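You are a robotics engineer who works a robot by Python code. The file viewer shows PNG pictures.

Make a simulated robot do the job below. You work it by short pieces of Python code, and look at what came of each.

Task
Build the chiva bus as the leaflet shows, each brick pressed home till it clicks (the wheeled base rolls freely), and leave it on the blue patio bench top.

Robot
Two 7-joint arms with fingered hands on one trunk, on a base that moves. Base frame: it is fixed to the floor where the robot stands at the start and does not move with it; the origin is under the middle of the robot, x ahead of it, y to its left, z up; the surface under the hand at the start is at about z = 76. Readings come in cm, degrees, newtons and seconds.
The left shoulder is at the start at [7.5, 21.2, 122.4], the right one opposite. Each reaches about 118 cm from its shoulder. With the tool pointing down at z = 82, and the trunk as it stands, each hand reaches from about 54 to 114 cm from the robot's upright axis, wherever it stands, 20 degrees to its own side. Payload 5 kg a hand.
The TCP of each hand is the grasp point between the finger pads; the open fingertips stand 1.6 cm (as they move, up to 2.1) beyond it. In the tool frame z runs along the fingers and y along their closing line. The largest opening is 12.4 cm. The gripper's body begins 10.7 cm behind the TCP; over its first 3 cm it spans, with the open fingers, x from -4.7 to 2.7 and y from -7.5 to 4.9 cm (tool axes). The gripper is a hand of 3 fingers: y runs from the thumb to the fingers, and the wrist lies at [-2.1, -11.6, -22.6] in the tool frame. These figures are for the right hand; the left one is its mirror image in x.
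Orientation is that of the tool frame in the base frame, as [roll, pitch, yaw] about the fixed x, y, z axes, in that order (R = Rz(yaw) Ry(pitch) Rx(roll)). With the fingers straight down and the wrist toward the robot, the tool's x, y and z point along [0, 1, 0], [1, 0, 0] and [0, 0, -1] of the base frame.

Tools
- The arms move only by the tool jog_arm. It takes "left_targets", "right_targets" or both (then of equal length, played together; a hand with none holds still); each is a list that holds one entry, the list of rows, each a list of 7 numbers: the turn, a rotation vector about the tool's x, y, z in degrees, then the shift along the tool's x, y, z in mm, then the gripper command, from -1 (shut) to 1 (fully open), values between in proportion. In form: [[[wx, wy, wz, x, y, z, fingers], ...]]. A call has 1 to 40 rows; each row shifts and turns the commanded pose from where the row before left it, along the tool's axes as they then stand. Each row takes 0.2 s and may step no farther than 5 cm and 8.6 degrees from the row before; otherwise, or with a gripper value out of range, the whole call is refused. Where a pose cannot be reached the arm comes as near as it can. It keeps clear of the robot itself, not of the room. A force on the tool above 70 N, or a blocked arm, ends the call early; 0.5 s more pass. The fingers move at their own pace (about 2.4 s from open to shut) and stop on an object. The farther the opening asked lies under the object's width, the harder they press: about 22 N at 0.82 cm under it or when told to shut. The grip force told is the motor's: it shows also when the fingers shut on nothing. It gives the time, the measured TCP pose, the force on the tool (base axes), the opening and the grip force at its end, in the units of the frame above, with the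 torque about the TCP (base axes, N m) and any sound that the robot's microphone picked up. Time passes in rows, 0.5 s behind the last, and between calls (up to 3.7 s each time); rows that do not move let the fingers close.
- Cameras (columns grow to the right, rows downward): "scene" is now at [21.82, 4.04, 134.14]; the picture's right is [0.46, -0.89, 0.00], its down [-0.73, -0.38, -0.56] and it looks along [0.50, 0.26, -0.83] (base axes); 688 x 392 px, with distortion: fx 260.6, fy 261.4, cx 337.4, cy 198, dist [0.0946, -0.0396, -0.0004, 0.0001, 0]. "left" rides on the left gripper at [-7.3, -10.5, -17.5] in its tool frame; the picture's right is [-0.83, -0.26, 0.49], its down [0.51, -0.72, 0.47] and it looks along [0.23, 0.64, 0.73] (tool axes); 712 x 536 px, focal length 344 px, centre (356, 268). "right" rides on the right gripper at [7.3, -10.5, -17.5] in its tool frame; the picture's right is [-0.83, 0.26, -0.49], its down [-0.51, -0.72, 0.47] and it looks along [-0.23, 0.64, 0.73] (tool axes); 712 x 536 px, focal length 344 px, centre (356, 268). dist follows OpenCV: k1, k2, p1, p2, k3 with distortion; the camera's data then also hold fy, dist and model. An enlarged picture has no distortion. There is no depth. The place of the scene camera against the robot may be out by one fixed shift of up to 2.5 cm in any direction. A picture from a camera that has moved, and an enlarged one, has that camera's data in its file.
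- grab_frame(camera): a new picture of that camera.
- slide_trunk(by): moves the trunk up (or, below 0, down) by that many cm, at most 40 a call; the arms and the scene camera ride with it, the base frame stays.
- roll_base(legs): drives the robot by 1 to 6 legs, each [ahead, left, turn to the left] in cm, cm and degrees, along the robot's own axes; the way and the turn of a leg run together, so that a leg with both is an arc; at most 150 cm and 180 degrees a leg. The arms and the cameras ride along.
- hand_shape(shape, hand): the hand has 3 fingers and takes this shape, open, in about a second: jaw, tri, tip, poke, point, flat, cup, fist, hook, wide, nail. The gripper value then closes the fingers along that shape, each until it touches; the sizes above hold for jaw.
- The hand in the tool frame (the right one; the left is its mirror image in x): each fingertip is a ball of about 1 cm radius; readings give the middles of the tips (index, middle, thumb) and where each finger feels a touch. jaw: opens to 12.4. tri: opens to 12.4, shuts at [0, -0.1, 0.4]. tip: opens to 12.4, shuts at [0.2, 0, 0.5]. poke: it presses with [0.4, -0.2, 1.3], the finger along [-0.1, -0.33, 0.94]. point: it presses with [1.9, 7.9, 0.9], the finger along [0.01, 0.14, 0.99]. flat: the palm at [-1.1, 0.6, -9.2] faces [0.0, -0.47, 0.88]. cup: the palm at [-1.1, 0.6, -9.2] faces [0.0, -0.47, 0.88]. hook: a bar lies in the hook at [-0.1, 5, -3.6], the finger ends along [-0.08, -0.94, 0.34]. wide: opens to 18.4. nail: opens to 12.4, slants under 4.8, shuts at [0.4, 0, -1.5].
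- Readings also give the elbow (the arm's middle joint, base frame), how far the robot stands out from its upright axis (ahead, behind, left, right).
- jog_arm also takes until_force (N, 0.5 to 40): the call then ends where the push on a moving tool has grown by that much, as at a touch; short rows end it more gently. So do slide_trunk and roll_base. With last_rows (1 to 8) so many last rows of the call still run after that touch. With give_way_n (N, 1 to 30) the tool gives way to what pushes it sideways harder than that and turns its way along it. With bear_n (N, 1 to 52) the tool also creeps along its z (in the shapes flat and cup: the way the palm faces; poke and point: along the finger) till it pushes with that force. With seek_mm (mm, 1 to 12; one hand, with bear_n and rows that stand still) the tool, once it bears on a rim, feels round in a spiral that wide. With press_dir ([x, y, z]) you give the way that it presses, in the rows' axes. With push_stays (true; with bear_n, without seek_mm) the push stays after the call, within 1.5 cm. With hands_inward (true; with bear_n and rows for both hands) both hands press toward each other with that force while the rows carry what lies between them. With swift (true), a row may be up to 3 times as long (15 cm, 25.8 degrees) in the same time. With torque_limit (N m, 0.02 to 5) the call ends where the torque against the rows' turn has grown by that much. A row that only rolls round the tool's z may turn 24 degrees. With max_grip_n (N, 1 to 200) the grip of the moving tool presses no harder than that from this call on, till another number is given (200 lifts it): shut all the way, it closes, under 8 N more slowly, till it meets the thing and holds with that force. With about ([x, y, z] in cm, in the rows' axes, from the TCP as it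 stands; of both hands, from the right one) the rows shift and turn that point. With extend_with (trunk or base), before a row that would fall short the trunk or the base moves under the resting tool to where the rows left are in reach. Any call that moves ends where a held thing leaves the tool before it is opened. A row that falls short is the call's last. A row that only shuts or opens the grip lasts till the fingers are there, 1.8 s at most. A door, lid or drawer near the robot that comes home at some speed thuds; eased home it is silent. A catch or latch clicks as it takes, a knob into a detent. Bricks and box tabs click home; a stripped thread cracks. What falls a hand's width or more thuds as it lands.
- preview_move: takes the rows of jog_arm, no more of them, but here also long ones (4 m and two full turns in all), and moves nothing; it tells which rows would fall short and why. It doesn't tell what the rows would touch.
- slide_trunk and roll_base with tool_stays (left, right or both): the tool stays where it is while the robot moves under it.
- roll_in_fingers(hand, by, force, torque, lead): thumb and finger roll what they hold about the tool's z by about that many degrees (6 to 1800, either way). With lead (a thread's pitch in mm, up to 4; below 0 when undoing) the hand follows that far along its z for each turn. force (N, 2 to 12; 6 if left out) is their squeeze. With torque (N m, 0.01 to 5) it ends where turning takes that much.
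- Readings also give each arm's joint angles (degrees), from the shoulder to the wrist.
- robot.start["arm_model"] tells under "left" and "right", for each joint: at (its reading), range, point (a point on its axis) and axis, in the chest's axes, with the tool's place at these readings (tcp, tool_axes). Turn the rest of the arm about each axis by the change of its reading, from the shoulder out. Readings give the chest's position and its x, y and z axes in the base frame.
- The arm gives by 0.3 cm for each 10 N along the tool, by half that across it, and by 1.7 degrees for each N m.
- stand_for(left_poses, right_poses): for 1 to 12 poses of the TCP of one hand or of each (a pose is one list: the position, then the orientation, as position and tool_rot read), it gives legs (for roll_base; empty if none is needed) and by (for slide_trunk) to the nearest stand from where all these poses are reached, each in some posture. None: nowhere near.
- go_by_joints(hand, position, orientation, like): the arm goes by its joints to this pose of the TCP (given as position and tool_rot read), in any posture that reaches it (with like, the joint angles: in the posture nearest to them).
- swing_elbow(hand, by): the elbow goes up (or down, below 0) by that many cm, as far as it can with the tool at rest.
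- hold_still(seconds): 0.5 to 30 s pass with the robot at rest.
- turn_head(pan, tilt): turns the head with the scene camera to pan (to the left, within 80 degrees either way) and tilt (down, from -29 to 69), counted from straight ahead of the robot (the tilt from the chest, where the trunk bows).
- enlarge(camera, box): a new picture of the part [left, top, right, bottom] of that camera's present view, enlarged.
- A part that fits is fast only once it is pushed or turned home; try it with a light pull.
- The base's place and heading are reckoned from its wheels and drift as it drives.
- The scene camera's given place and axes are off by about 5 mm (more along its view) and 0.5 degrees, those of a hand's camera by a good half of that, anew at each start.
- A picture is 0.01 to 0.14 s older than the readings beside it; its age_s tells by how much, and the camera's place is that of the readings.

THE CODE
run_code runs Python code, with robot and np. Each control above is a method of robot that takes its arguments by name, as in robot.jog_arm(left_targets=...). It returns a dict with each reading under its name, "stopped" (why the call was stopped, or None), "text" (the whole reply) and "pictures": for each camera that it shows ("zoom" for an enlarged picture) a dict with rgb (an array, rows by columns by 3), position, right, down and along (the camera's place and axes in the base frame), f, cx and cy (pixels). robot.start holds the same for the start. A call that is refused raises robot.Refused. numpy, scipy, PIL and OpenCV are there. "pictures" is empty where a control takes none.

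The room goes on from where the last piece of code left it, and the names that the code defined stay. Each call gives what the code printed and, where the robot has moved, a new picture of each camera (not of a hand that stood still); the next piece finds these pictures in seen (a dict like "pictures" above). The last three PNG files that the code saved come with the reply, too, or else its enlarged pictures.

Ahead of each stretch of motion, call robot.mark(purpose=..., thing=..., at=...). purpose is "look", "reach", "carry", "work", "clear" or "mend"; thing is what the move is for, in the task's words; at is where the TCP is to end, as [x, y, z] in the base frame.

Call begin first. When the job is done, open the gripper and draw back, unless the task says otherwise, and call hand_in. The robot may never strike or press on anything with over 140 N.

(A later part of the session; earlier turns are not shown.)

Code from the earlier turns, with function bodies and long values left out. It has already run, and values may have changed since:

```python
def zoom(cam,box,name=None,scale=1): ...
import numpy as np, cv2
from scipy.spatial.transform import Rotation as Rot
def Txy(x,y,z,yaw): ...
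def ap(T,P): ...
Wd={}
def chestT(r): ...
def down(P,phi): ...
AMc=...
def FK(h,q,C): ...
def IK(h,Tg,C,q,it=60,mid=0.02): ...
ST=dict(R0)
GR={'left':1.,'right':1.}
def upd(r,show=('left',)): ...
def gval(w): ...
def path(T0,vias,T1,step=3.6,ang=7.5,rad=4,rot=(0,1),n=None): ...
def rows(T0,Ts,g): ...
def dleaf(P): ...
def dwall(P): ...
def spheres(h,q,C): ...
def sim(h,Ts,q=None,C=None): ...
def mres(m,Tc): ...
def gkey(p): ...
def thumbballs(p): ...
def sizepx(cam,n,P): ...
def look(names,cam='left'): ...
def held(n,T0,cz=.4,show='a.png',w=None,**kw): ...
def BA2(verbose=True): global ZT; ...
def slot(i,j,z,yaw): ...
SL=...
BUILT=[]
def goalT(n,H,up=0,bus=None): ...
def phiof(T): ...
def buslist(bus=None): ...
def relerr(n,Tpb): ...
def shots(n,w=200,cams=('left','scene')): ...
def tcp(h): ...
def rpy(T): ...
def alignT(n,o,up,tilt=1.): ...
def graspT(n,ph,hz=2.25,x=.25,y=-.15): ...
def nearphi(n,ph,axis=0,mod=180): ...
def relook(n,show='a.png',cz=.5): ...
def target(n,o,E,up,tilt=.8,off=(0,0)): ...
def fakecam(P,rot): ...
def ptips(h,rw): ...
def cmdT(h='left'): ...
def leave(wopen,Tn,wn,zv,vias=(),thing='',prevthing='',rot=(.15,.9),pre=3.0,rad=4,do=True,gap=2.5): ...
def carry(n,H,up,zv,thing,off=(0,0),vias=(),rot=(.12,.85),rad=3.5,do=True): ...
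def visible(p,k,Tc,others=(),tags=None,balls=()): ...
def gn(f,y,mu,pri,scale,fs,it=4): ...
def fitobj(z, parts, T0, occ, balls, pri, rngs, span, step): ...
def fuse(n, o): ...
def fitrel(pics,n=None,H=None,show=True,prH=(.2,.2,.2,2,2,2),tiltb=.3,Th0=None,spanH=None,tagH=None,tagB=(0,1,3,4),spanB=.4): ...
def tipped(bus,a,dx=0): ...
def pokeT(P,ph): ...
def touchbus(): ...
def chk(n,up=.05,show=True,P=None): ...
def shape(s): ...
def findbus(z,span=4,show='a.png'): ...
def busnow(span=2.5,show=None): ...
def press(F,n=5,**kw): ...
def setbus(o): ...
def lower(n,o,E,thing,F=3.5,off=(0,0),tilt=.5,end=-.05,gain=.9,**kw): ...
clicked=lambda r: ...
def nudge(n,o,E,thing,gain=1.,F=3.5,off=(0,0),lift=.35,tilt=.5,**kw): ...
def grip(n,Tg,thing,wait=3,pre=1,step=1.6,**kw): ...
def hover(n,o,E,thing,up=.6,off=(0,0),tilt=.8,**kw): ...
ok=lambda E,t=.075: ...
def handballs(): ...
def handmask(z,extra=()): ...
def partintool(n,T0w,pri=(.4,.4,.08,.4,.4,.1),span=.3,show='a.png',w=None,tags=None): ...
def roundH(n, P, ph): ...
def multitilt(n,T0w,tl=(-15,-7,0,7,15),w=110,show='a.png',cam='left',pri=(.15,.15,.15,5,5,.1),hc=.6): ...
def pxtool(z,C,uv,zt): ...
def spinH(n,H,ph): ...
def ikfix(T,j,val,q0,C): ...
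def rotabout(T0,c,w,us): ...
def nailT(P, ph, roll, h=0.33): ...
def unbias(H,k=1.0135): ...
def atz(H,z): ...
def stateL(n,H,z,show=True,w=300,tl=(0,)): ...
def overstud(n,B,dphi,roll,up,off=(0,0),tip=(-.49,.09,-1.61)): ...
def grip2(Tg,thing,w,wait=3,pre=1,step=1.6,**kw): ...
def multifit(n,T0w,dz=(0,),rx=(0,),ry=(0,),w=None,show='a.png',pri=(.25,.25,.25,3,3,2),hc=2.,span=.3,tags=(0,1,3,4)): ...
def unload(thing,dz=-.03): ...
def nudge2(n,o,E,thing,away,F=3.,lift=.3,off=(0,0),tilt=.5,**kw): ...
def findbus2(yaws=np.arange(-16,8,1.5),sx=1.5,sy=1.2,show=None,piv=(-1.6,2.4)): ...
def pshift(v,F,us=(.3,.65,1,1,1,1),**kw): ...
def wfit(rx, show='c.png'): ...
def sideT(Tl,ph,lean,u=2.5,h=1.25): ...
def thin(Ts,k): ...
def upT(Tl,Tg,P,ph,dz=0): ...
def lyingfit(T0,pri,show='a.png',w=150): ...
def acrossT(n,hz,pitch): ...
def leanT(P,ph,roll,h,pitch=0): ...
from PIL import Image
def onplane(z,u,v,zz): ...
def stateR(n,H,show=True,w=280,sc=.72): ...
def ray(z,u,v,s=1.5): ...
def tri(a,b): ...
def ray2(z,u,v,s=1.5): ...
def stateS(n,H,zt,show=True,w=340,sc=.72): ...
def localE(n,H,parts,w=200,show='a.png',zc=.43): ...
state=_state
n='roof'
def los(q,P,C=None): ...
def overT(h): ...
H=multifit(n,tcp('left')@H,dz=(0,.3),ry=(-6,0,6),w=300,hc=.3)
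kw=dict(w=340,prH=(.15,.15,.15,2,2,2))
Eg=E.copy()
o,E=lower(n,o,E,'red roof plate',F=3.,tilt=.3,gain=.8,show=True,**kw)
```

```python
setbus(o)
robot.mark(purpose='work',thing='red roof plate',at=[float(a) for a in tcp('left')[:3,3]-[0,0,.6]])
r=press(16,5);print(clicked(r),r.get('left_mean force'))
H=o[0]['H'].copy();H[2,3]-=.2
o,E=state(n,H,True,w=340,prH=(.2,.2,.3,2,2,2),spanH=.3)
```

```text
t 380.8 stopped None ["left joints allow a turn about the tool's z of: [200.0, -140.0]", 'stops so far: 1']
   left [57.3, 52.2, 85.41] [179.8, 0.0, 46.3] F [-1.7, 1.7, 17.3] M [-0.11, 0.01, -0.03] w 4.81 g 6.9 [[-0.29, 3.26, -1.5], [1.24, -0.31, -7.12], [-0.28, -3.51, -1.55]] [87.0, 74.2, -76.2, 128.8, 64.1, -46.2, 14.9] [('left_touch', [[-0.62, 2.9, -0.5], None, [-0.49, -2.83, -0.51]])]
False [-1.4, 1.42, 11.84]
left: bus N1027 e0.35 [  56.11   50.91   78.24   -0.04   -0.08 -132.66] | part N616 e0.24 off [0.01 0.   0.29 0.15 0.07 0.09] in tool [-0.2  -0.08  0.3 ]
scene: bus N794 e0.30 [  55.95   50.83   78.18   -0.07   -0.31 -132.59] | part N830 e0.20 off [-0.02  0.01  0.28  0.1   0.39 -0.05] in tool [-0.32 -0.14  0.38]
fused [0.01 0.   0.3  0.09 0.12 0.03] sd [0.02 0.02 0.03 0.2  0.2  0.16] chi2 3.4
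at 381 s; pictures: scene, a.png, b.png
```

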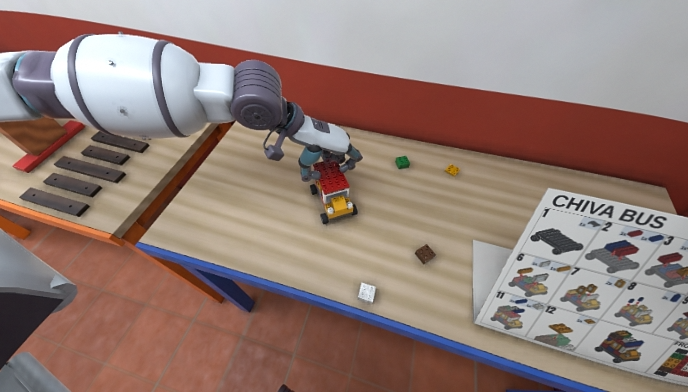

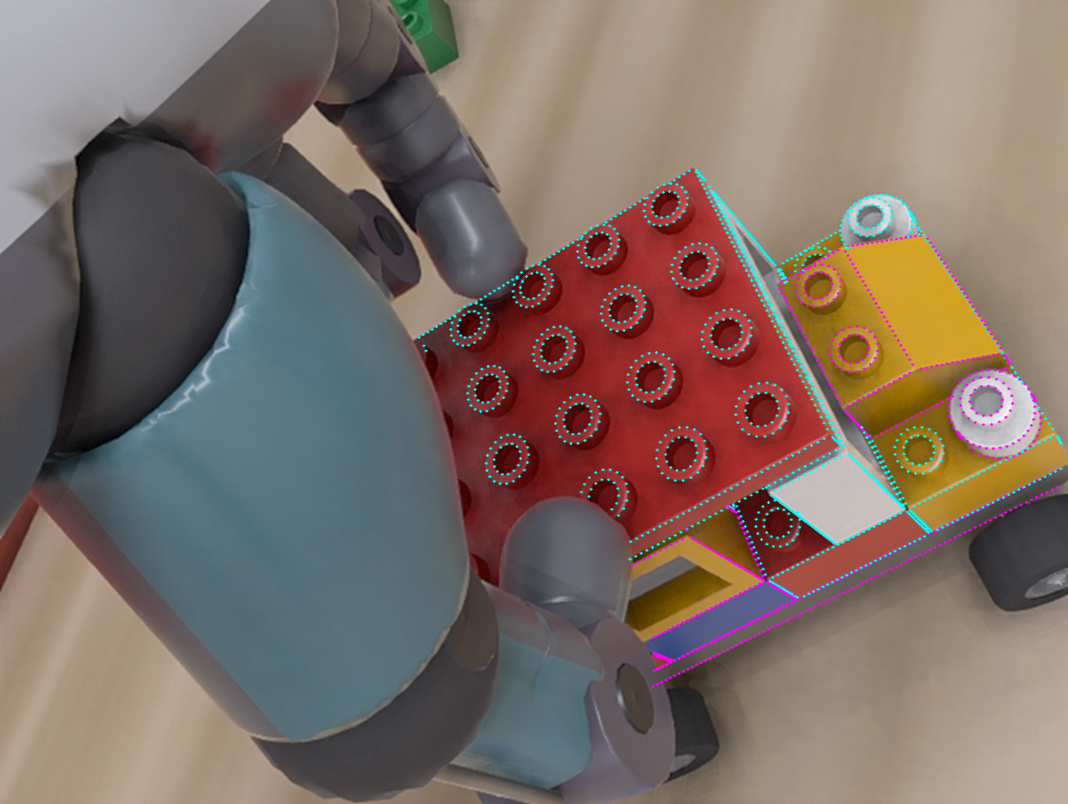

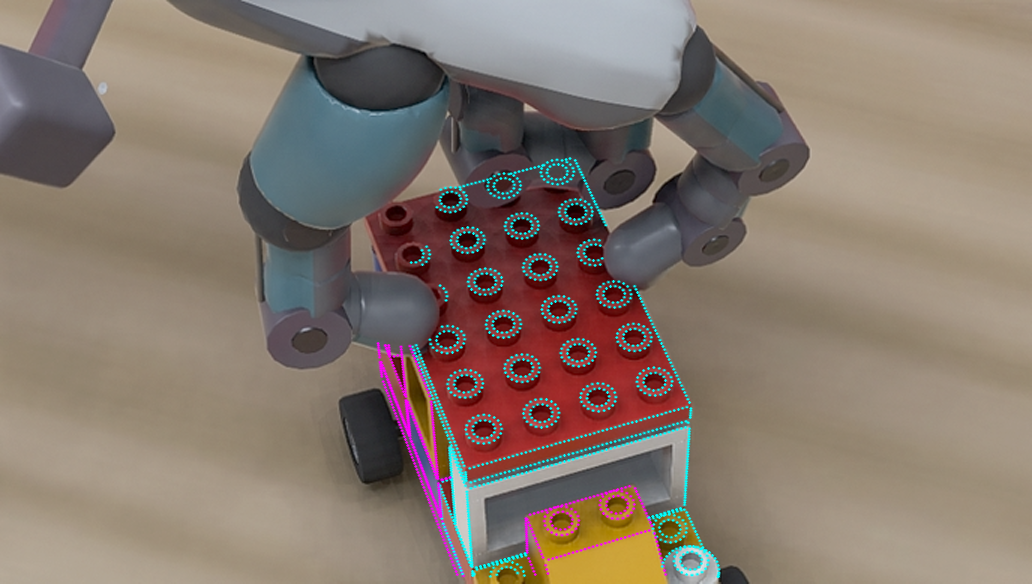

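```python
r=press(36,6);print(clicked(r),r.get('left_mean force'))
o,E=state(n,o[0]['H'],True,w=340,prH=(.2,.2,.3,2,2,2),spanH=.3)
```

```text
t 382.5 stopped None ["left joints allow a turn about the tool's z of: [200.0, -140.0]", 'heard: click', 'stops so far: 1']
   left [57.15, 52.16, 85.04] [179.4, -0.4, 46.2] F [-5.1, 4.8, 35.8] M [-0.06, 0.0, 0.04] w 4.82 g 7.5 [[-0.26, 3.41, -1.63], [1.24, -0.31, -7.12], [-0.29, -3.46, -1.6]] [86.3, 74.1, -76.2, 128.7, 63.1, -45.6, 15.2] [('left_touch', [[-0.7, 2.93, -0.56], None, [-0.22, -2.69, -0.64]])]
True [-3.76, 3.23, 30.08]
left: bus N996 e0.32 [  56.16   50.76   78.31    0.01   -0.07 -132.73] | part N606 e0.25 off [ 0.01  0.   -0.01  0.14  0.01  0.09] in tool [-0.22 -0.04  0.16]
scene: bus N781 e0.30 [  55.91   50.78   78.17   -0.09   -0.37 -132.65] | part N820 e0.20 off [-0.01  0.01 -0.02  0.12  0.45  0.03] in tool [-0.32 -0.22  0.31]
fused [ 0.01  0.   -0.01  0.13  0.12  0.06] sd [0.02 0.02 0.03 0.2  0.2  0.16] chi2 4.9
at 383 s; pictures: scene, left, a.png, b.png
```

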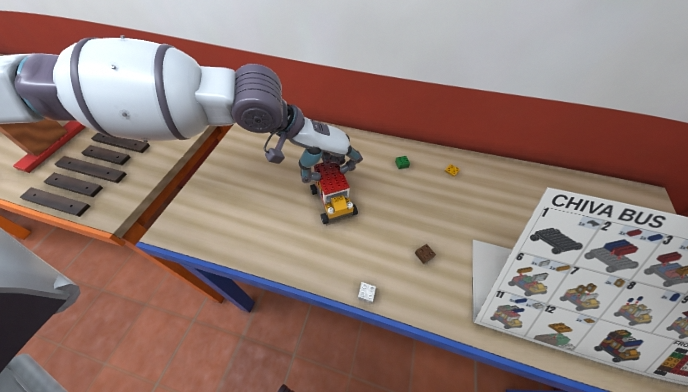

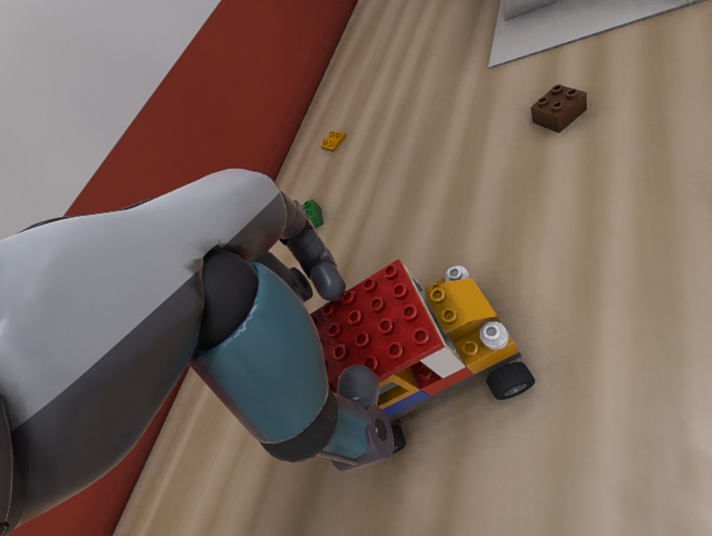

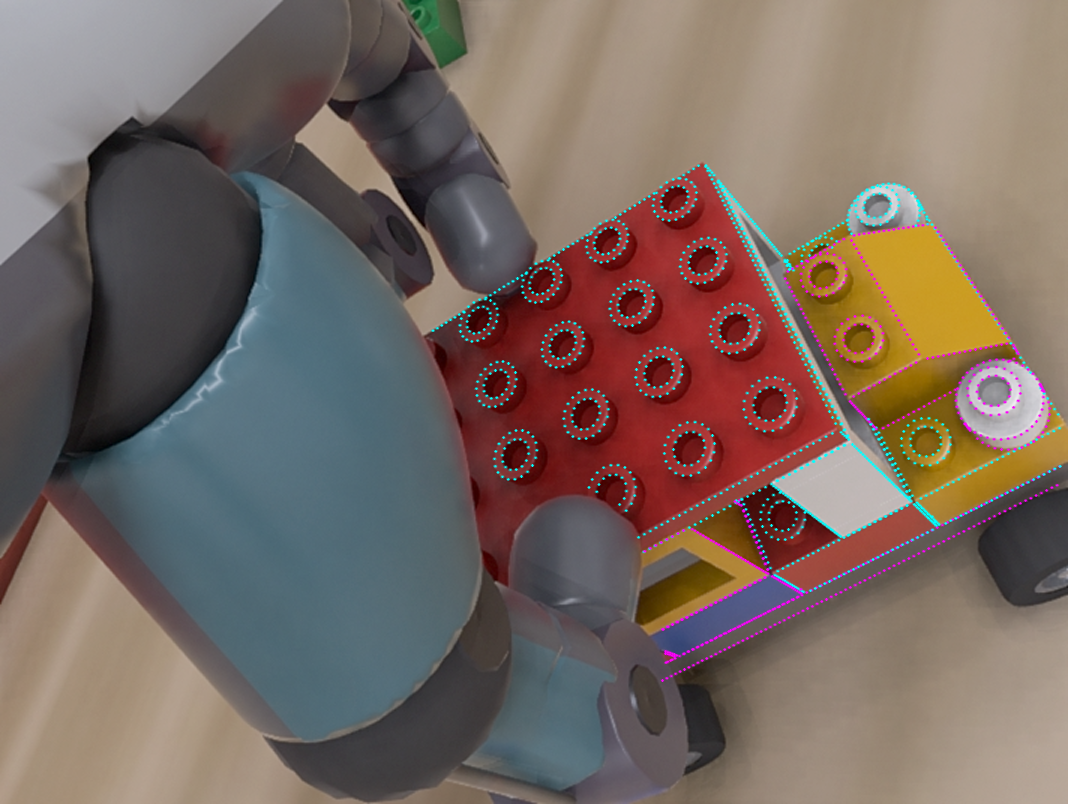

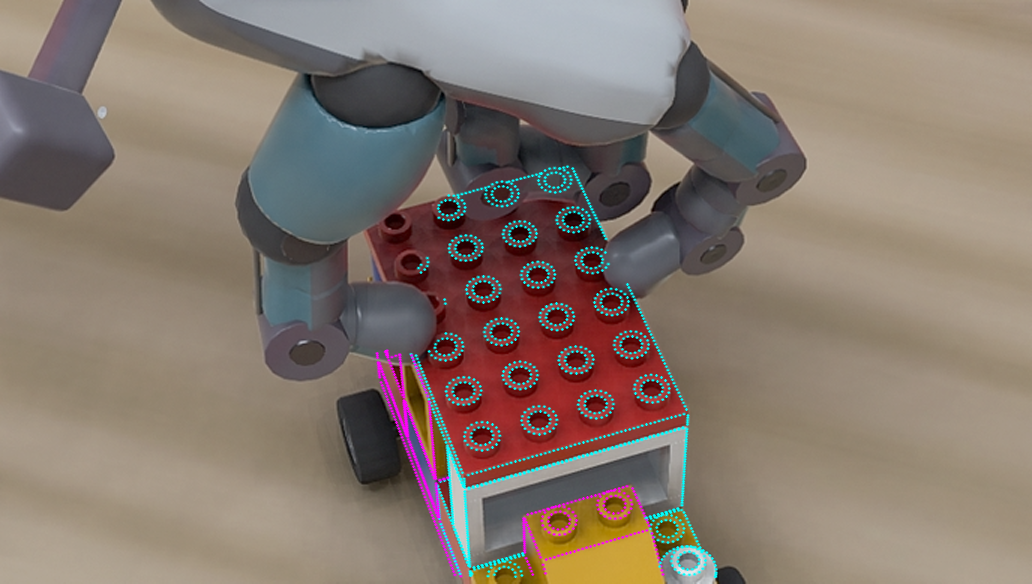

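```python
BUILT.append('roof');setbus(o)
n='brown'
for ph in(-31,-121):
    Tg=graspT(n,ph,2.3);q=sim('left',path(tcp('left'),[],Tg));print(los(q,Wd[n][:3,3]))
for nm,ph in(('brown',-43),('green2',-133),('green2',47),('white',-43),('blue14',-133),('blue14',47),('blue14',-43)):
    P=ap(Wd['bus']@SL[nm],[0,0,2.3]);q=sim('left',path(tcp('left'),[],down(P,ph),n=12));print('   ',nm,ph,los(q,P-[0,0,1]))
z=zoom('right',[20,380,420,536]);Image.fromarray(z['rgb']).save('a.png')
z=zoom('scene',[480,290,600,360]);Image.fromarray(z['rgb']).save('b.png')
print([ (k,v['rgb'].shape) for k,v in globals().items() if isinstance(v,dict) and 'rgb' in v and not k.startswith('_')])
```

```text
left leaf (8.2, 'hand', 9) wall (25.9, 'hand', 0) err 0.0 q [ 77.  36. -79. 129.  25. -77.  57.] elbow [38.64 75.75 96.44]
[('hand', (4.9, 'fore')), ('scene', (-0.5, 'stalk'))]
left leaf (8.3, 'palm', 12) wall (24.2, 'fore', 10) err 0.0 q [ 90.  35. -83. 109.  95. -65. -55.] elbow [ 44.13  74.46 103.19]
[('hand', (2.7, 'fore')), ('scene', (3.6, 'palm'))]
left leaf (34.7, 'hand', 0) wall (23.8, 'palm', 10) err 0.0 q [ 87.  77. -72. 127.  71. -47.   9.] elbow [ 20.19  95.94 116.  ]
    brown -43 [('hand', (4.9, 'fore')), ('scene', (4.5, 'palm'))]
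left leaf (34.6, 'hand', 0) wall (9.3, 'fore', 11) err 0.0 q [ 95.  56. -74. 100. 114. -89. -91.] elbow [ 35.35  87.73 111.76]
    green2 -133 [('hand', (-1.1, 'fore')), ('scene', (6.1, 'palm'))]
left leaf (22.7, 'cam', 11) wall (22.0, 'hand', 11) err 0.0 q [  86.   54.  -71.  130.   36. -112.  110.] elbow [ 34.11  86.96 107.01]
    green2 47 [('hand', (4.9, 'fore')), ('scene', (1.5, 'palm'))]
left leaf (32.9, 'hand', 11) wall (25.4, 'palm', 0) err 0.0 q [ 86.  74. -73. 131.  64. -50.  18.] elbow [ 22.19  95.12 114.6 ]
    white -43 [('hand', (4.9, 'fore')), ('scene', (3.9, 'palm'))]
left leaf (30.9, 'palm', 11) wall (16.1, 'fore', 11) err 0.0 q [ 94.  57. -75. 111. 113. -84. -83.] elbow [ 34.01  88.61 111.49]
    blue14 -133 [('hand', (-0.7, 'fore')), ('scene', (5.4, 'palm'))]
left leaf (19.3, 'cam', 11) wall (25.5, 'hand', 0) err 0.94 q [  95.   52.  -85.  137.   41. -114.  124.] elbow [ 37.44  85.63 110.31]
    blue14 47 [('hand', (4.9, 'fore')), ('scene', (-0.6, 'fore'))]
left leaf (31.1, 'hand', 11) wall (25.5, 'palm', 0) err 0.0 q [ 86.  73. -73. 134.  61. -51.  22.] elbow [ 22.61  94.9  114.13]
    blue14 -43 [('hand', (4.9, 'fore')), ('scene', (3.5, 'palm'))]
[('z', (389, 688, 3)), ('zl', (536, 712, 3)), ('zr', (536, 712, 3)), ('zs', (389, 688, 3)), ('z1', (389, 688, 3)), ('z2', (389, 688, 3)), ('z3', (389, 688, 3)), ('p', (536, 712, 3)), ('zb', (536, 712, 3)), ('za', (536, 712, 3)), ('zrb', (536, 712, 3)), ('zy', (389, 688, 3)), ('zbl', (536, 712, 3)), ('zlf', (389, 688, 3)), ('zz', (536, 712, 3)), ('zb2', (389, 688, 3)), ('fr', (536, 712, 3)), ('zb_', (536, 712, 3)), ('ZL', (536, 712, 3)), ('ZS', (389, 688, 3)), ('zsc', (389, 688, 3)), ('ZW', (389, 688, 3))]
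at 383 s; pictures: a.png, b.png
```

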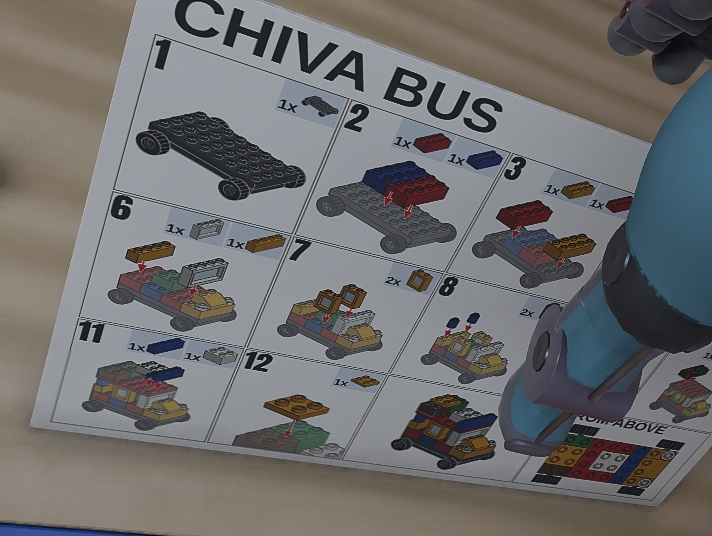

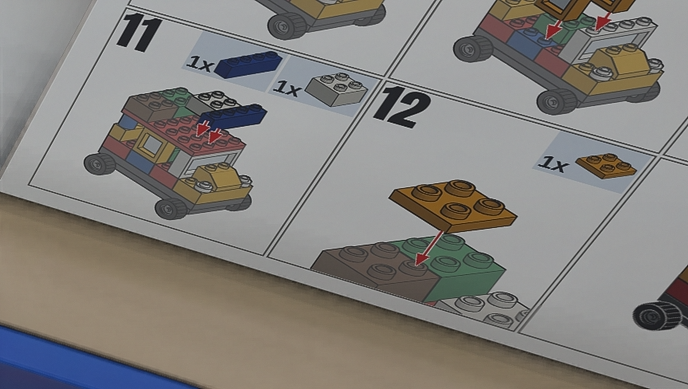

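```python
def nullwalk(T,q,C,zs):
    out=[];rg=AMc['left'][3];q=IK('left',T,C,q,60,mid=0)[0]
    for zt in zs:
        for k in range(200):
            Tt,p,a=FK('left',q,C);e=np.r_[T[:3,3]-Tt[:3,3],30*Rot.from_matrix(T[:3,:3]@Tt[:3,:3].T).as_rotvec()]
            J=np.vstack([np.cross(a,Tt[:3,3]-p).T,30*a.T]);nv=np.linalg.svd(J)[2][-1];g=np.r_[np.cross(a[:3],p[3]-p[:3])[:,2],0,0,0,0]@nv
            dq=np.linalg.pinv(J)@e+nv*np.clip((zt-p[3][2])*g/(g*g+4),-.05,.05)
            q=np.clip(q+np.degrees(dq),rg[:,0]+1,rg[:,1]-1)
            if abs(zt-p[3][2])<.1 and np.linalg.norm(e)<.05:break
        out.append((q.copy(),p[3].copy(),np.linalg.norm(e)))
    return out
def clear(q,C):
    S=spheres('left',q,C);P=np.array([s[1] for s in S]);r=np.array([s[2] for s in S]);d=dleaf(P)-r;k=d.argmin();w=dwall(P)-r
    return round(float(d[k]),1),S[k][0],round(float(w.min()),1)
C=chestT(ST);q0=np.array(ST['left_joint angles'])
P=ap(Wd['bus']@SL['green2'],[0,0,2.4]);q=sim('left',path(tcp('left'),[],down(P,-133),n=12))
for q_,el,e in nullwalk(down(P,-133),q,C,(112,116,120,124,128)):print(q_.round(0),el,round(e,2),los(q_,P-[0,0,1]))
print('blue14',rpy(Wd['blue14']))
for dxy in((0,0),(0,-20),(10,0),(10,-20)):
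  for dzt in(0,12):
    C2=C.copy();C2[:3,3]+=[*dxy,dzt]
    for ro in(0,-15,-25):
        T=leanT(Wd['blue14'][:3,3],-76,ro,1.65);q=q0
        for Tk in path(tcp('left'),[],T,n=12):q,e=IK('left',Tk,C2,q,20,mid=.005)
        print(dxy,dzt,ro,round(e,1),[(int(el[2]),clear(q_,C2),int(q_[5])) for q_,el,e in nullwalk(T,q,C2,np.array([110,118,126])+dzt*.6) if e<.3])
```

```text
left leaf (34.6, 'hand', 0) wall (9.3, 'fore', 11) err 0.0 q [ 95.  56. -74. 101. 114. -89. -90.] elbow [ 35.35  87.74 111.79]
[ 96.  56. -74. 101. 114. -89. -91.] [ 35.39  87.77 112.  ] 0.0 [('hand', (-1.1, 'fore')), ('scene', (6.2, 'palm'))]
[105.  57. -87. 101. 119. -84. -93.] [ 36.09  88.15 115.98] 0.02 [('hand', (-0.2, 'fore')), ('scene', (6.2, 'palm'))]
[ 114.   56. -100.  101.  123.  -79.  -96.] [ 36.87  88.03 119.94] 0.02 [('hand', (0.6, 'fore')), ('scene', (6.2, 'palm'))]
[ 123.   55. -112.  100.  128.  -75.  -99.] [ 37.76  87.39 123.99] 0.02 [('hand', (1.4, 'fore')), ('scene', (6.2, 'palm'))]
[ 132.   52. -124.  100.  134.  -70. -104.] [ 38.73  86.2  127.99] 0.02 [('hand', (2.3, 'fore')), ('scene', (6.2, 'palm'))]
blue14 [ 72.43 -11.05  75.89   0.     0.   -75.88]
(0, 0) 0 0 0.0 [(109, (0.8, 'cam', 19.4), -41), (117, (0.8, 'cam', 19.4), -29)]
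(0, 0) 0 -15 0.0 [(109, (2.7, 'fore', 13.5), -47), (117, (4.1, 'fore', 13.5), -37)]
(0, 0) 0 -25 0.0 [(109, (2.3, 'fore', 9.9), -55)]
(0, 0) 12 0 0.0 [(117, (0.7, 'fore', 19.4), -33), (125, (0.8, 'cam', 19.4), -20)]
(0, 0) 12 -15 2.0 []
(0, 0) 12 -25 12.6 []
(0, -20) 0 0 0.0 [(109, (0.8, 'cam', 19.4), -42), (117, (0.8, 'cam', 19.4), -30), (125, (0.8, 'cam', 19.4), -17)]
(0, -20) 0 -15 0.0 [(109, (3.5, 'fore', 13.5), -46), (117, (4.6, 'cam', 13.5), -35)]
(0, -20) 0 -25 0.0 [(109, (4.7, 'fore', 9.9), -51), (117, (6.3, 'fore', 9.9), -43)]
(0, -20) 12 0 0.0 [(117, (0.8, 'cam', 19.4), -33), (125, (0.8, 'cam', 19.4), -19)]
(0, -20) 12 -15 0.0 [(117, (3.5, 'fore', 13.5), -40), (125, (4.6, 'cam', 13.5), -30)]
(0, -20) 12 -25 0.0 [(117, (4.1, 'fore', 9.9), -48)]
(10, 0) 0 0 0.0 [(109, (0.8, 'cam', 15.4), -42), (117, (0.8, 'cam', 15.0), -30), (125, (0.8, 'cam', 16.6), -16)]
(10, 0) 0 -15 0.0 [(109, (4.6, 'cam', 13.5), -40), (117, (4.6, 'cam', 13.4), -28)]
(10, 0) 0 -25 0.0 [(109, (7.7, 'cam', 9.9), -42), (117, (7.7, 'cam', 9.9), -33)]
(10, 0) 12 0 0.0 [(117, (0.8, 'cam', 17.2), -32), (125, (0.8, 'cam', 16.9), -18)]
(10, 0) 12 -15 0.0 [(117, (4.6, 'cam', 13.5), -33), (125, (4.6, 'cam', 13.5), -22)]
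(10, 0) 12 -25 0.0 [(117, (7.7, 'cam', 9.9), -38)]
(10, -20) 0 0 0.0 [(109, (0.8, 'cam', 16.3), -42), (117, (0.8, 'cam', 15.2), -30), (125, (0.8, 'cam', 15.2), -18)]
(10, -20) 0 -15 0.0 [(109, (4.6, 'cam', 13.5), -41), (117, (4.6, 'cam', 13.3), -29), (125, (4.6, 'cam', 13.4), -18)]
(10, -20) 0 -25 0.0 [(109, (7.7, 'cam', 9.9), -43), (117, (7.7, 'cam', 9.9), -33)]
(10, -20) 12 0 0.0 [(117, (0.8, 'cam', 17.4), -32), (125, (0.8, 'cam', 15.7), -20), (133, (0.8, 'cam', 15.7), -7)]
(10, -20) 12 -15 0.0 [(117, (4.6, 'cam', 13.5), -33), (125, (4.6, 'cam', 13.5), -21)]
(10, -20) 12 -25 0.0 [(117, (7.7, 'cam', 9.9), -37), (125, (7.7, 'cam', 9.9), -28)]
at 383 s; pictures: none, as the robot has not moved
```

```python
n='brown'
Tm=tcp('left');Tc=cmdT();T0=Tc.copy();T0[:3,3]=Tm[:3,3]+[0,0,.15];T1=T0.copy();T1[2,3]+=.45
Tg=graspT(n,nearphi(n,-31,0,90),2.4);Tp=Tg.copy();Tp[2,3]+=3.
Ts=path(T1,[np.r_[T1[:2,3],90.],np.r_[Tp[:2,3],88.]],Tp,rad=4,rot=(.15,.9));sim('left',Ts+[Tg])
robot.mark(purpose='clear',thing='red roof plate',at=[float(a) for a in np.r_[T1[:2,3],90.]])
r=upd(robot.jog_arm(left_targets=[rows(Tc,[T0,T0,T1],[-1,-1,gval(5.7)])]));GR['left']=gval(5.7)
robot.mark(purpose='reach',thing='brown brick',at=[float(a) for a in Tg[:3,3]])
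up=np.array([T[2,3] for T in Ts])-T1[2,3];i0=int(np.argmax(up>2.5))
r=upd(robot.jog_arm(left_targets=[rows(T1,Ts+[Tp],np.where(np.arange(len(Ts)+1)>i0,gval(9),GR['left']))]));print(r['left_elbow'],tcp('left')[:3,3]-Tp[:3,3])
r=shape('jaw')
dz=relook(n);print(dz,rpy(Wd[n]));busnow(show='b.png')
```

```text
cmd-meas [-0.2   0.24 -1.78] [ 0.66 -0.52  0.13] 6
left leaf (6.9, 'hand', 10) wall (25.2, 'palm', 0) err 0.0 q [ 81.  37. -83. 129.  25. -76.  60.] elbow [40.04 76.07 98.55]
t 383.6 stopped None ["left joints allow a turn about the tool's z of: [200.0, -130.0]", 'stops so far: 1']
   left [57.47, 51.99, 85.84] [-179.8, -0.1, 46.3] F [0.2, -0.3, -0.5] M [-0.02, 0.01, -0.01] w 5.16 g 0.0 [[-0.31, 3.55, -1.13], [1.24, -0.31, -7.12], [-0.19, -3.65, -1.14]] [87.0, 73.8, -75.4, 128.9, 64.4, -47.3, 15.0] []
t 386.7 stopped None ["left joints allow a turn about the tool's z of: [240.0, -90.0]", 'stops so far: 1']
   left [53.02, 24.1, 81.3] [-179.9, -0.2, 58.8] F [-0.9, -0.2, 0.1] M [-0.02, -0.04, 0.02] w 8.84 g 0.1 [[0.03, 5.46, 0.49], [1.28, -0.42, -5.66], [0.01, -5.59, 0.22]] [83.1, 36.4, -82.0, 131.2, 28.0, -78.8, 60.2] []
[41.35, 76.27, 99.6] [ 0.15 -0.19  0.07]
t 387.6 stopped None ['stops so far: 1']
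   left [53.03, 24.08, 81.29] [-179.9, -0.2, 58.8] F [-0.1, -0.2, 0.1] M [-0.02, -0.02, -0.01] w 11.61 g 0.2 [[-0.93, 7.13, 0.39], [1.62, 6.79, 0.58], [0.06, -7.19, 0.22]] [83.1, 36.4, -82.0, 131.2, 28.0, -78.8, 60.2] []
brown 340 0.33 moved [ 0.03 -0.    0.15] 0.08
0.15190885024190948 [ 52.94  24.49  75.89   0.     0.   -31.01]
[array([119.67,   1.1 ,   0.  ,   1.2 ]), array([119.47,   1.  ,   0.  ,   0.  ])] [array([119.13,   0.2 ,  -0.3 ,   0.  ])]
scene: bus N338 e0.32 [  55.41   49.99   78.13   -0.01   -0.02 -131.9 ]
bus [  55.37   49.97   78.13    0.      0.   -131.9 ]
at 388 s; pictures: scene, right, left, a.png
```

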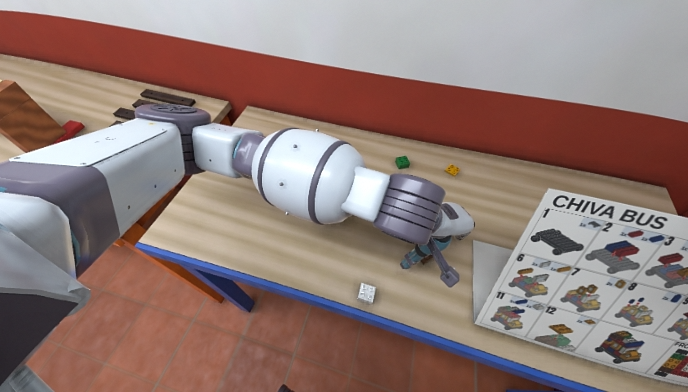

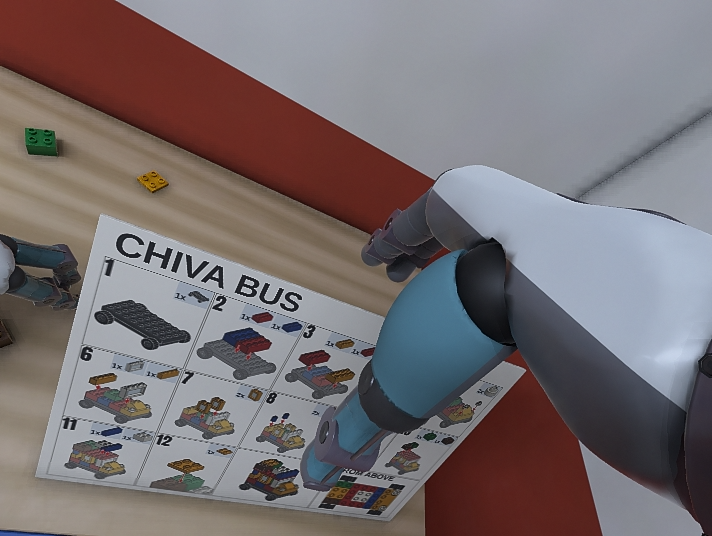

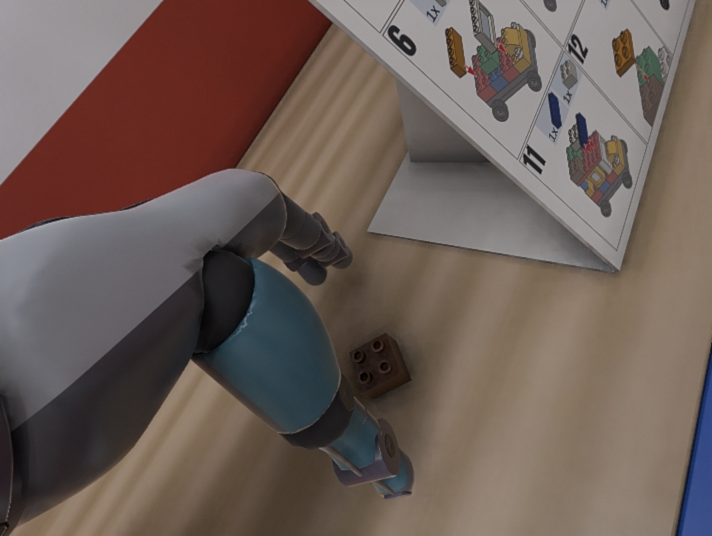

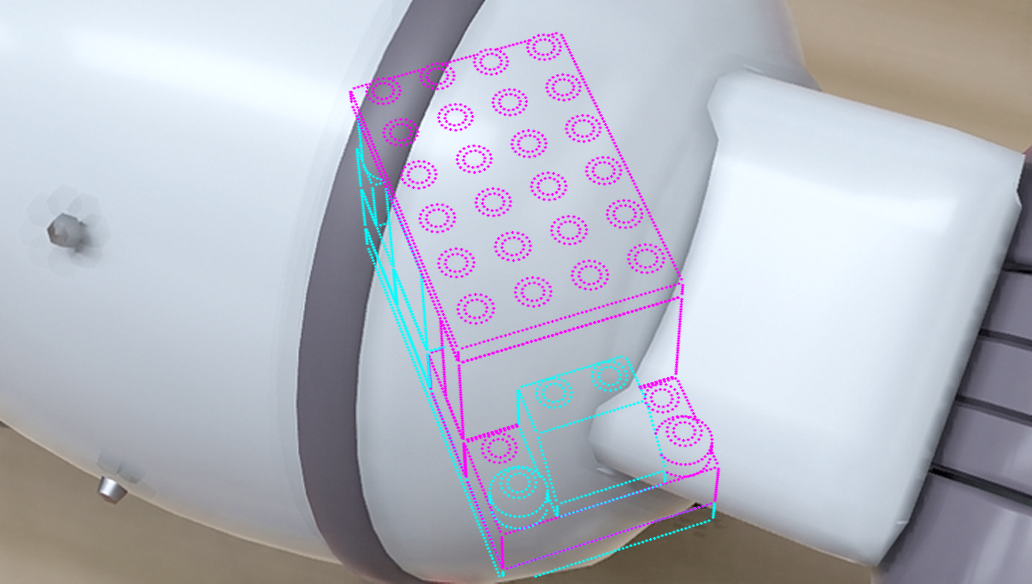

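```python
setbus(o)
Tg=graspT(n,nearphi(n,-31,0,90),2.35+dz*.8)
Tm=tcp('left');Ts=path(Tm,[],Tg,n=5)
robot.mark(purpose='reach',thing='brown brick',at=[float(a) for a in Tg[:3,3]])
rw=rows(Tm,Ts+[Tg]*6,[gval(5.2)]*6+[-1]*5);GR['left']=-1.
r=upd(robot.jog_arm(left_targets=[rw],max_grip_n=200));print(tcp('left')[:3,3]-Tg[:3,3])
H=multifit(n,Wd[n],dz=(0,.3),hc=1.5);print(H[:3,3],rpy(tcp('left')@H))
```

```text
t 392.2 stopped None ["left joints allow a turn about the tool's z of: [240.0, -50.0]", 'stops so far: 1']
   left [52.91, 24.39, 78.37] [-179.9, -0.1, 58.8] F [-0.7, 0.3, 0.3] M [0.01, 0.01, -0.01] w 2.74 g 21.7 [[-0.78, 2.17, 0.38], [1.59, 2.14, 0.32], [0.0, -2.48, 0.32]] [81.0, 36.9, -83.5, 129.6, 25.0, -76.2, 60.1] [('left_touch', [[-0.77, 1.52, 0.39], [1.41, 1.37, 0.35], [0.03, -1.77, 0.43]])]
[0.01 0.15 0.09]
0.37 0.3 0 0 182 0.29 [ 52.83  24.56  76.05  -0.29  -0.47 -29.64] [ 0.11 -0.2   2.4 ]
0.37 0 0 0 182 0.29 [ 52.84  24.56  76.04  -0.28  -0.49 -29.64] [ 0.12 -0.2   2.41]
[ 0.11 -0.2   2.4 ] [ 52.83  24.56  76.05  -0.29  -0.47 -29.64]
at 392 s; pictures: scene, left, a.png
```

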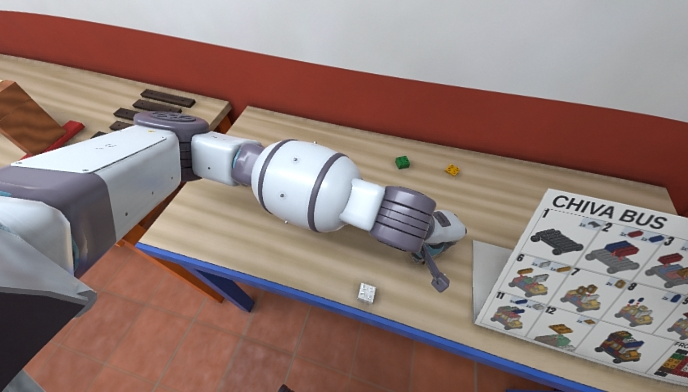

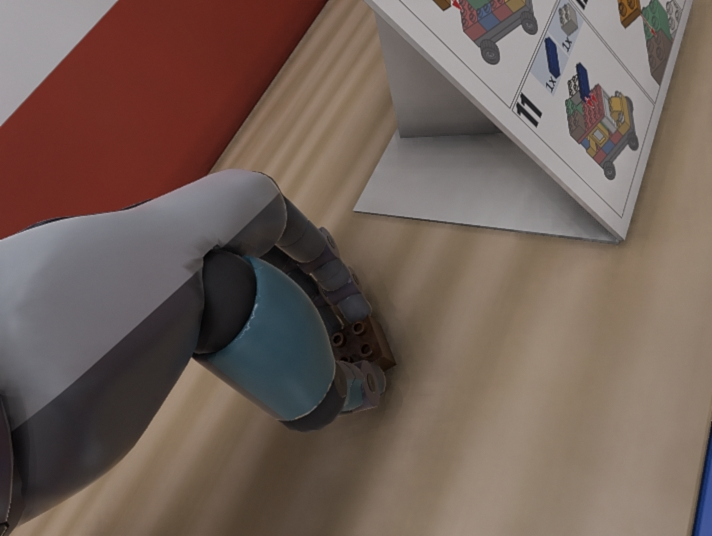

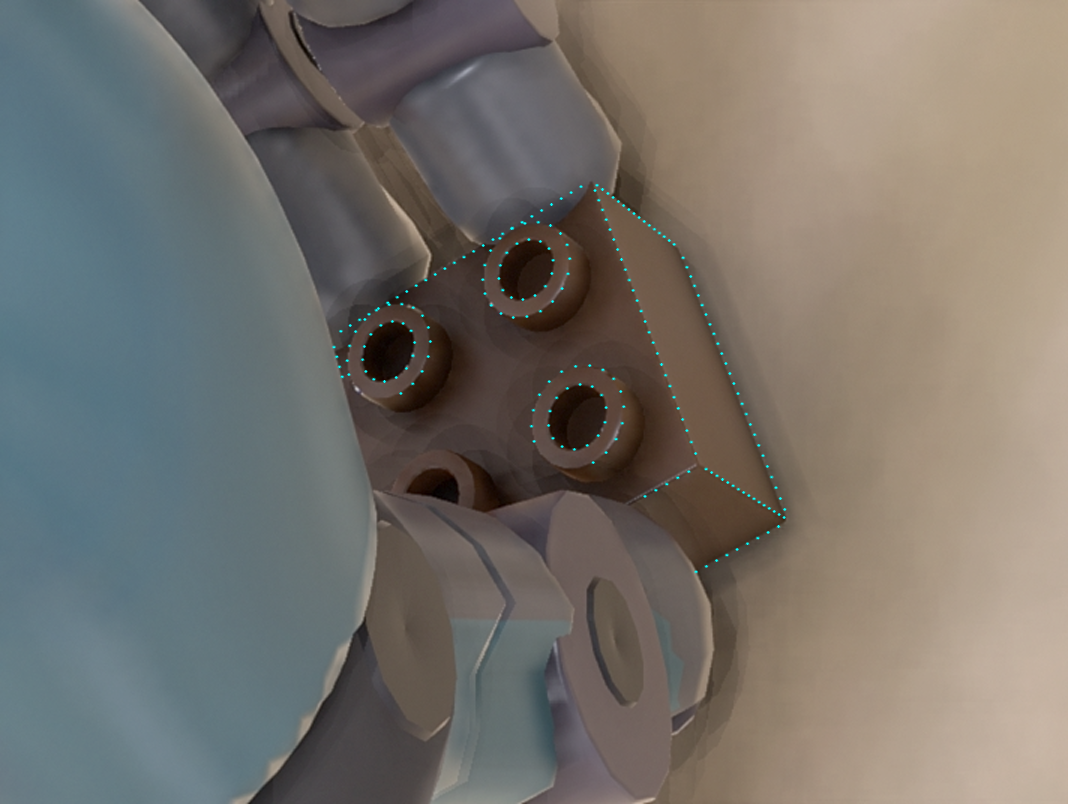

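```python
def spin90(n,H,ph):
    return min((H@Txy(0,0,0,a) for a in(0,90,180,270)),key=lambda h:abs((phiof(goalT(n,h))-ph+180)%360-180))
H=spin90(n,H,-43)
r=carry(n,H,1.2,90.5,'brown brick',rad=4.)
busnow(span=1.5)
kw=dict(w=340,prH=(.15,.15,.15,2,2,2))
o,E=state(n,H,True,**kw)
```

```text
cmd-meas [-0.2   0.07 -0.2 ] [-0.09 -0.37 -0.18] 5
left leaf (7.0, 'hand', 2) wall (23.7, 'palm', 14) err 0.0 q [ 89.  77. -73. 128.  72. -49.   8.] elbow [ 20.9   96.14 116.35]
phi -44.196822356935364 15
t 395.6 stopped None ["left joints allow a turn about the tool's z of: [190.0, -140.0]", 'stops so far: 1']
   left [58.36, 55.07, 89.28] [-179.3, -0.4, 45.9] F [-0.2, -0.1, -0.1] M [0.0, 0.0, 0.0] w 2.74 g 22.1 [[-0.78, 2.17, 0.38], [1.59, 2.14, 0.32], [0.0, -2.48, 0.32]] [87.8, 76.5, -71.4, 127.8, 72.3, -49.5, 8.4] [('left_touch', [[-0.75, 1.48, 0.34], [1.55, 1.4, 0.41], [-0.01, -1.63, 0.42]])]
  elbow [21.04, 96.15, 115.92] err [ 0.08 -0.05  0.22]
[array([334. ,   0. ,   0. ,  -1.2]), array([333.94,   0.  ,   0.  ,   0.  ])] [array([256.99,   1.5 ,   0.  ,  -1.2 ])]
scene: bus N2234 e0.24 [  56.16   50.76   78.16   -0.03    0.01 -133.3 ]
bus [  56.14   50.74   78.13    0.      0.   -133.3 ]
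left: bus N1906 e0.31 [  56.16   50.89   78.25    0.06    0.08 -133.26] | part N186 e0.23 off [ 0.09  0.14  1.3   0.04 -0.2   0.64] in tool [ 0.12 -0.2   2.4 ]
scene: bus N1285 e0.24 [  56.13   50.75   78.17   -0.06    0.02 -133.3 ] | part N204 e0.24 off [ 0.07  0.1   1.35 -0.14  0.3   0.61] in tool [ 0.02 -0.13  2.44]
fused [ 0.09  0.11  1.33 -0.11 -0.05  0.66] sd [0.03 0.03 0.03 0.26 0.24 0.2 ] chi2 5.7
at 396 s; pictures: scene, left, a.png, b.png
```

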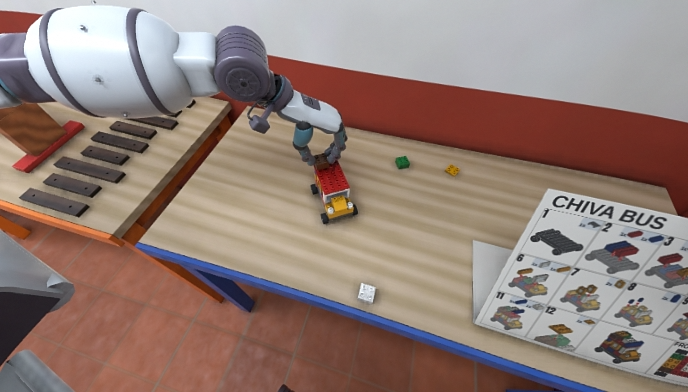

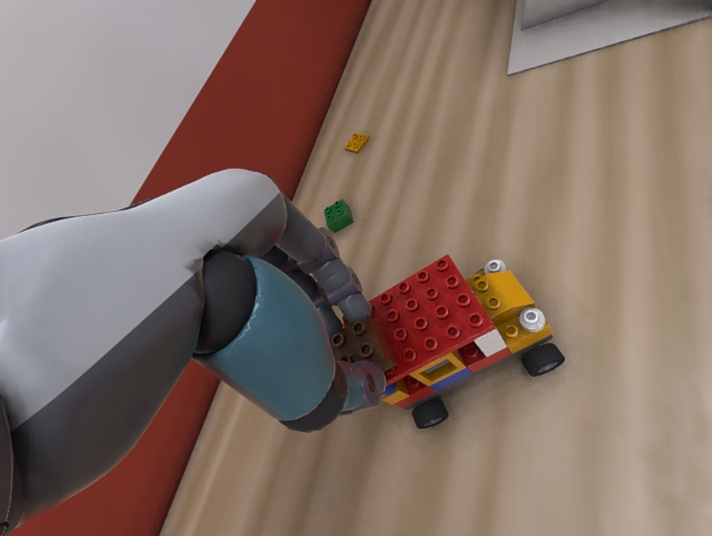

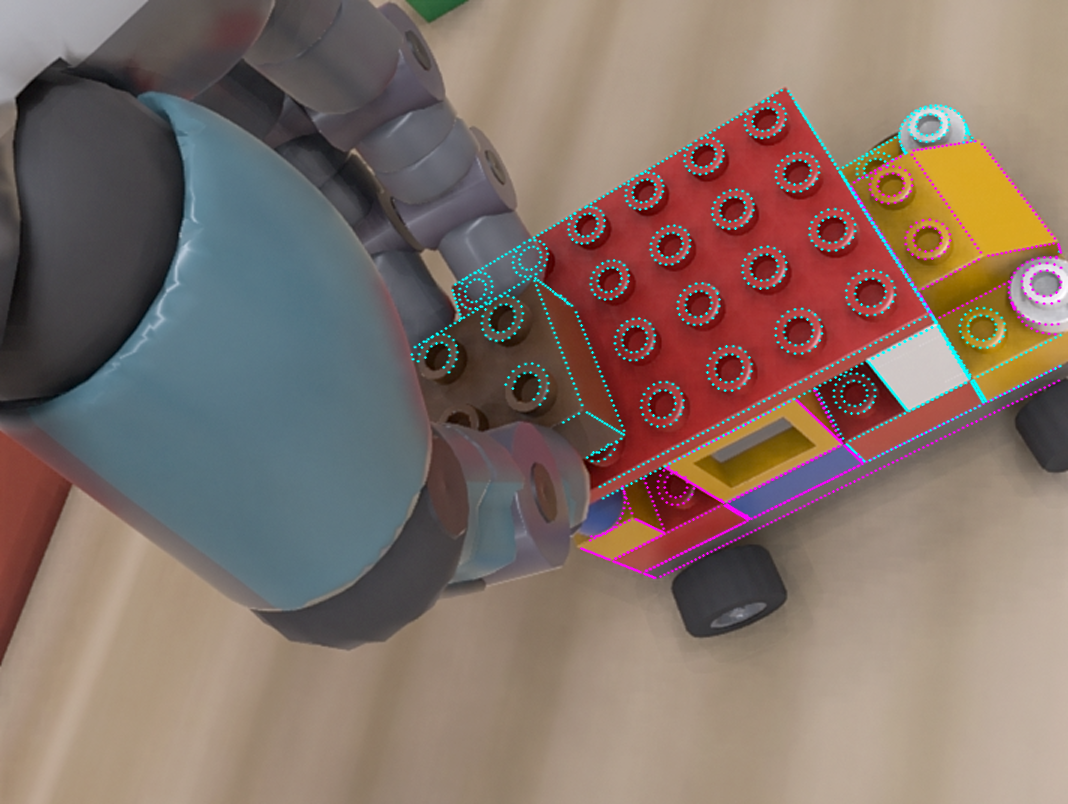

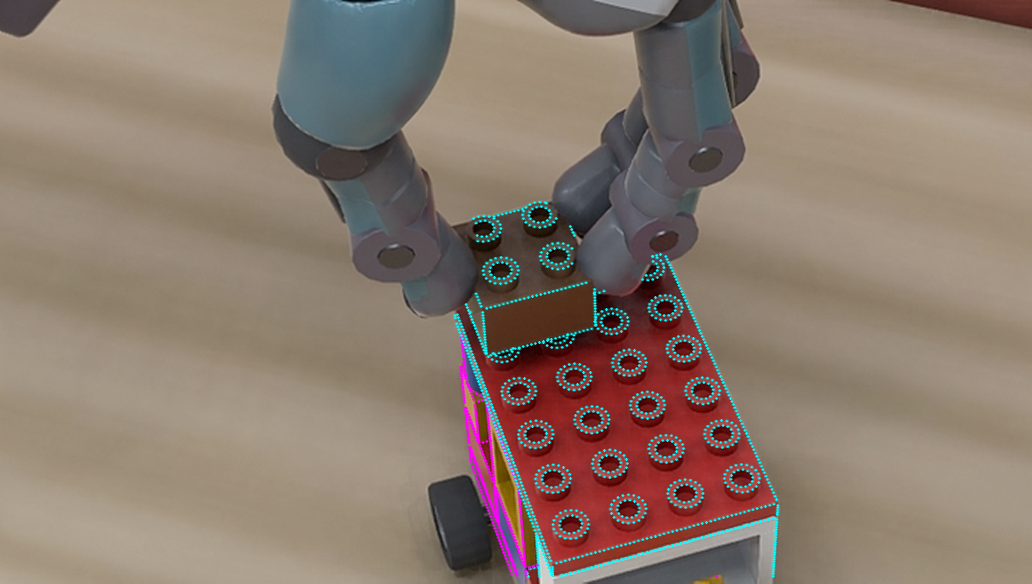

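```python
Eg=E.copy();Eg[:2]*=.85
o,E=hover(n,o,Eg,'brown brick',up=.65,tilt=.5,show=False,**kw)
o,E=lower(n,o,E,'brown brick',F=3.,tilt=.3,gain=.8,show=True,**kw)
```

```text
t 396.7 stopped None ["left joints allow a turn about the tool's z of: [190.0, -140.0]", 'stops so far: 1']
   left [58.32, 55.22, 88.48] [-179.3, -0.6, 45.4] F [0.2, 0.3, -0.5] M [-0.05, 0.05, 0.0] w 2.74 g 22.0 [[-0.78, 2.17, 0.38], [1.59, 2.14, 0.32], [0.0, -2.48, 0.32]] [87.1, 76.5, -71.7, 127.4, 72.2, -48.7, 7.4] [('left_touch', [[-0.81, 1.55, 0.38], [1.48, 1.34, 0.44], [0.07, -1.66, 0.45]])]
left: bus N1826 e0.33 [  56.14   50.8    78.16    0.      0.06 -133.28] | part N184 e0.20 off [-0.03 -0.05  0.53 -0.05  0.06  0.2 ] in tool [ 0.12 -0.19  2.41]
scene: bus N1242 e0.23 [  56.13   50.75   78.16   -0.06   -0.01 -133.3 ] | part N204 e0.19 off [-0.04 -0.08  0.58 -0.03  0.31  0.03] in tool [ 0.1  -0.18  2.36]
fused [-0.01 -0.09  0.6  -0.18  0.09  0.2 ] sd [0.03 0.03 0.03 0.26 0.24 0.2 ] chi2 2.1
t 398.3 stopped stopped in row 6 (left hand): the force on the tool changed by as much as was asked; the commanded pose now lies on the row's line, as far along as the tool got ["left joints allow a turn about the tool's z of: [190.0, -140.0]", 'stops so far: 1', "stopped in row 6 (left hand): the force on the tool changed by as much as was asked; the commanded pose now lies on the row's line, as far along as the tool got"]
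   left [58.33, 55.12, 88.11] [-179.2, -0.5, 45.0] F [0.0, 0.8, 0.4] M [0.02, 0.02, 0.0] w 2.74 g 21.9 [[-0.78, 2.17, 0.38], [1.59, 2.14, 0.32], [0.0, -2.48, 0.32]] [86.8, 76.3, -71.7, 127.1, 72.4, -48.5, 6.7] [('left_touch', [[-0.8, 1.56, 0.43], [1.58, 1.4, 0.38], [0.0, -1.71, 0.41]])]
left: bus N1765 e0.32 [  56.24   50.87   78.2     0.13    0.14 -133.13] | part N183 e0.19 off [-0.03  0.06  0.24  0.09  0.02 -0.23] in tool [ 0.13 -0.19  2.42]
scene: bus N1231 e0.24 [  56.13   50.77   78.16   -0.06   -0.03 -133.12] | part N205 e0.18 off [-0.08  0.02  0.25  0.04  0.48 -0.2 ] in tool [ 0.05 -0.2   2.45]
fused [-0.01  0.02  0.3   0.02  0.12 -0.21] sd [0.02 0.03 0.03 0.26 0.23 0.19] chi2 4.7
at 398 s; pictures: scene, left, a.png, b.png
```

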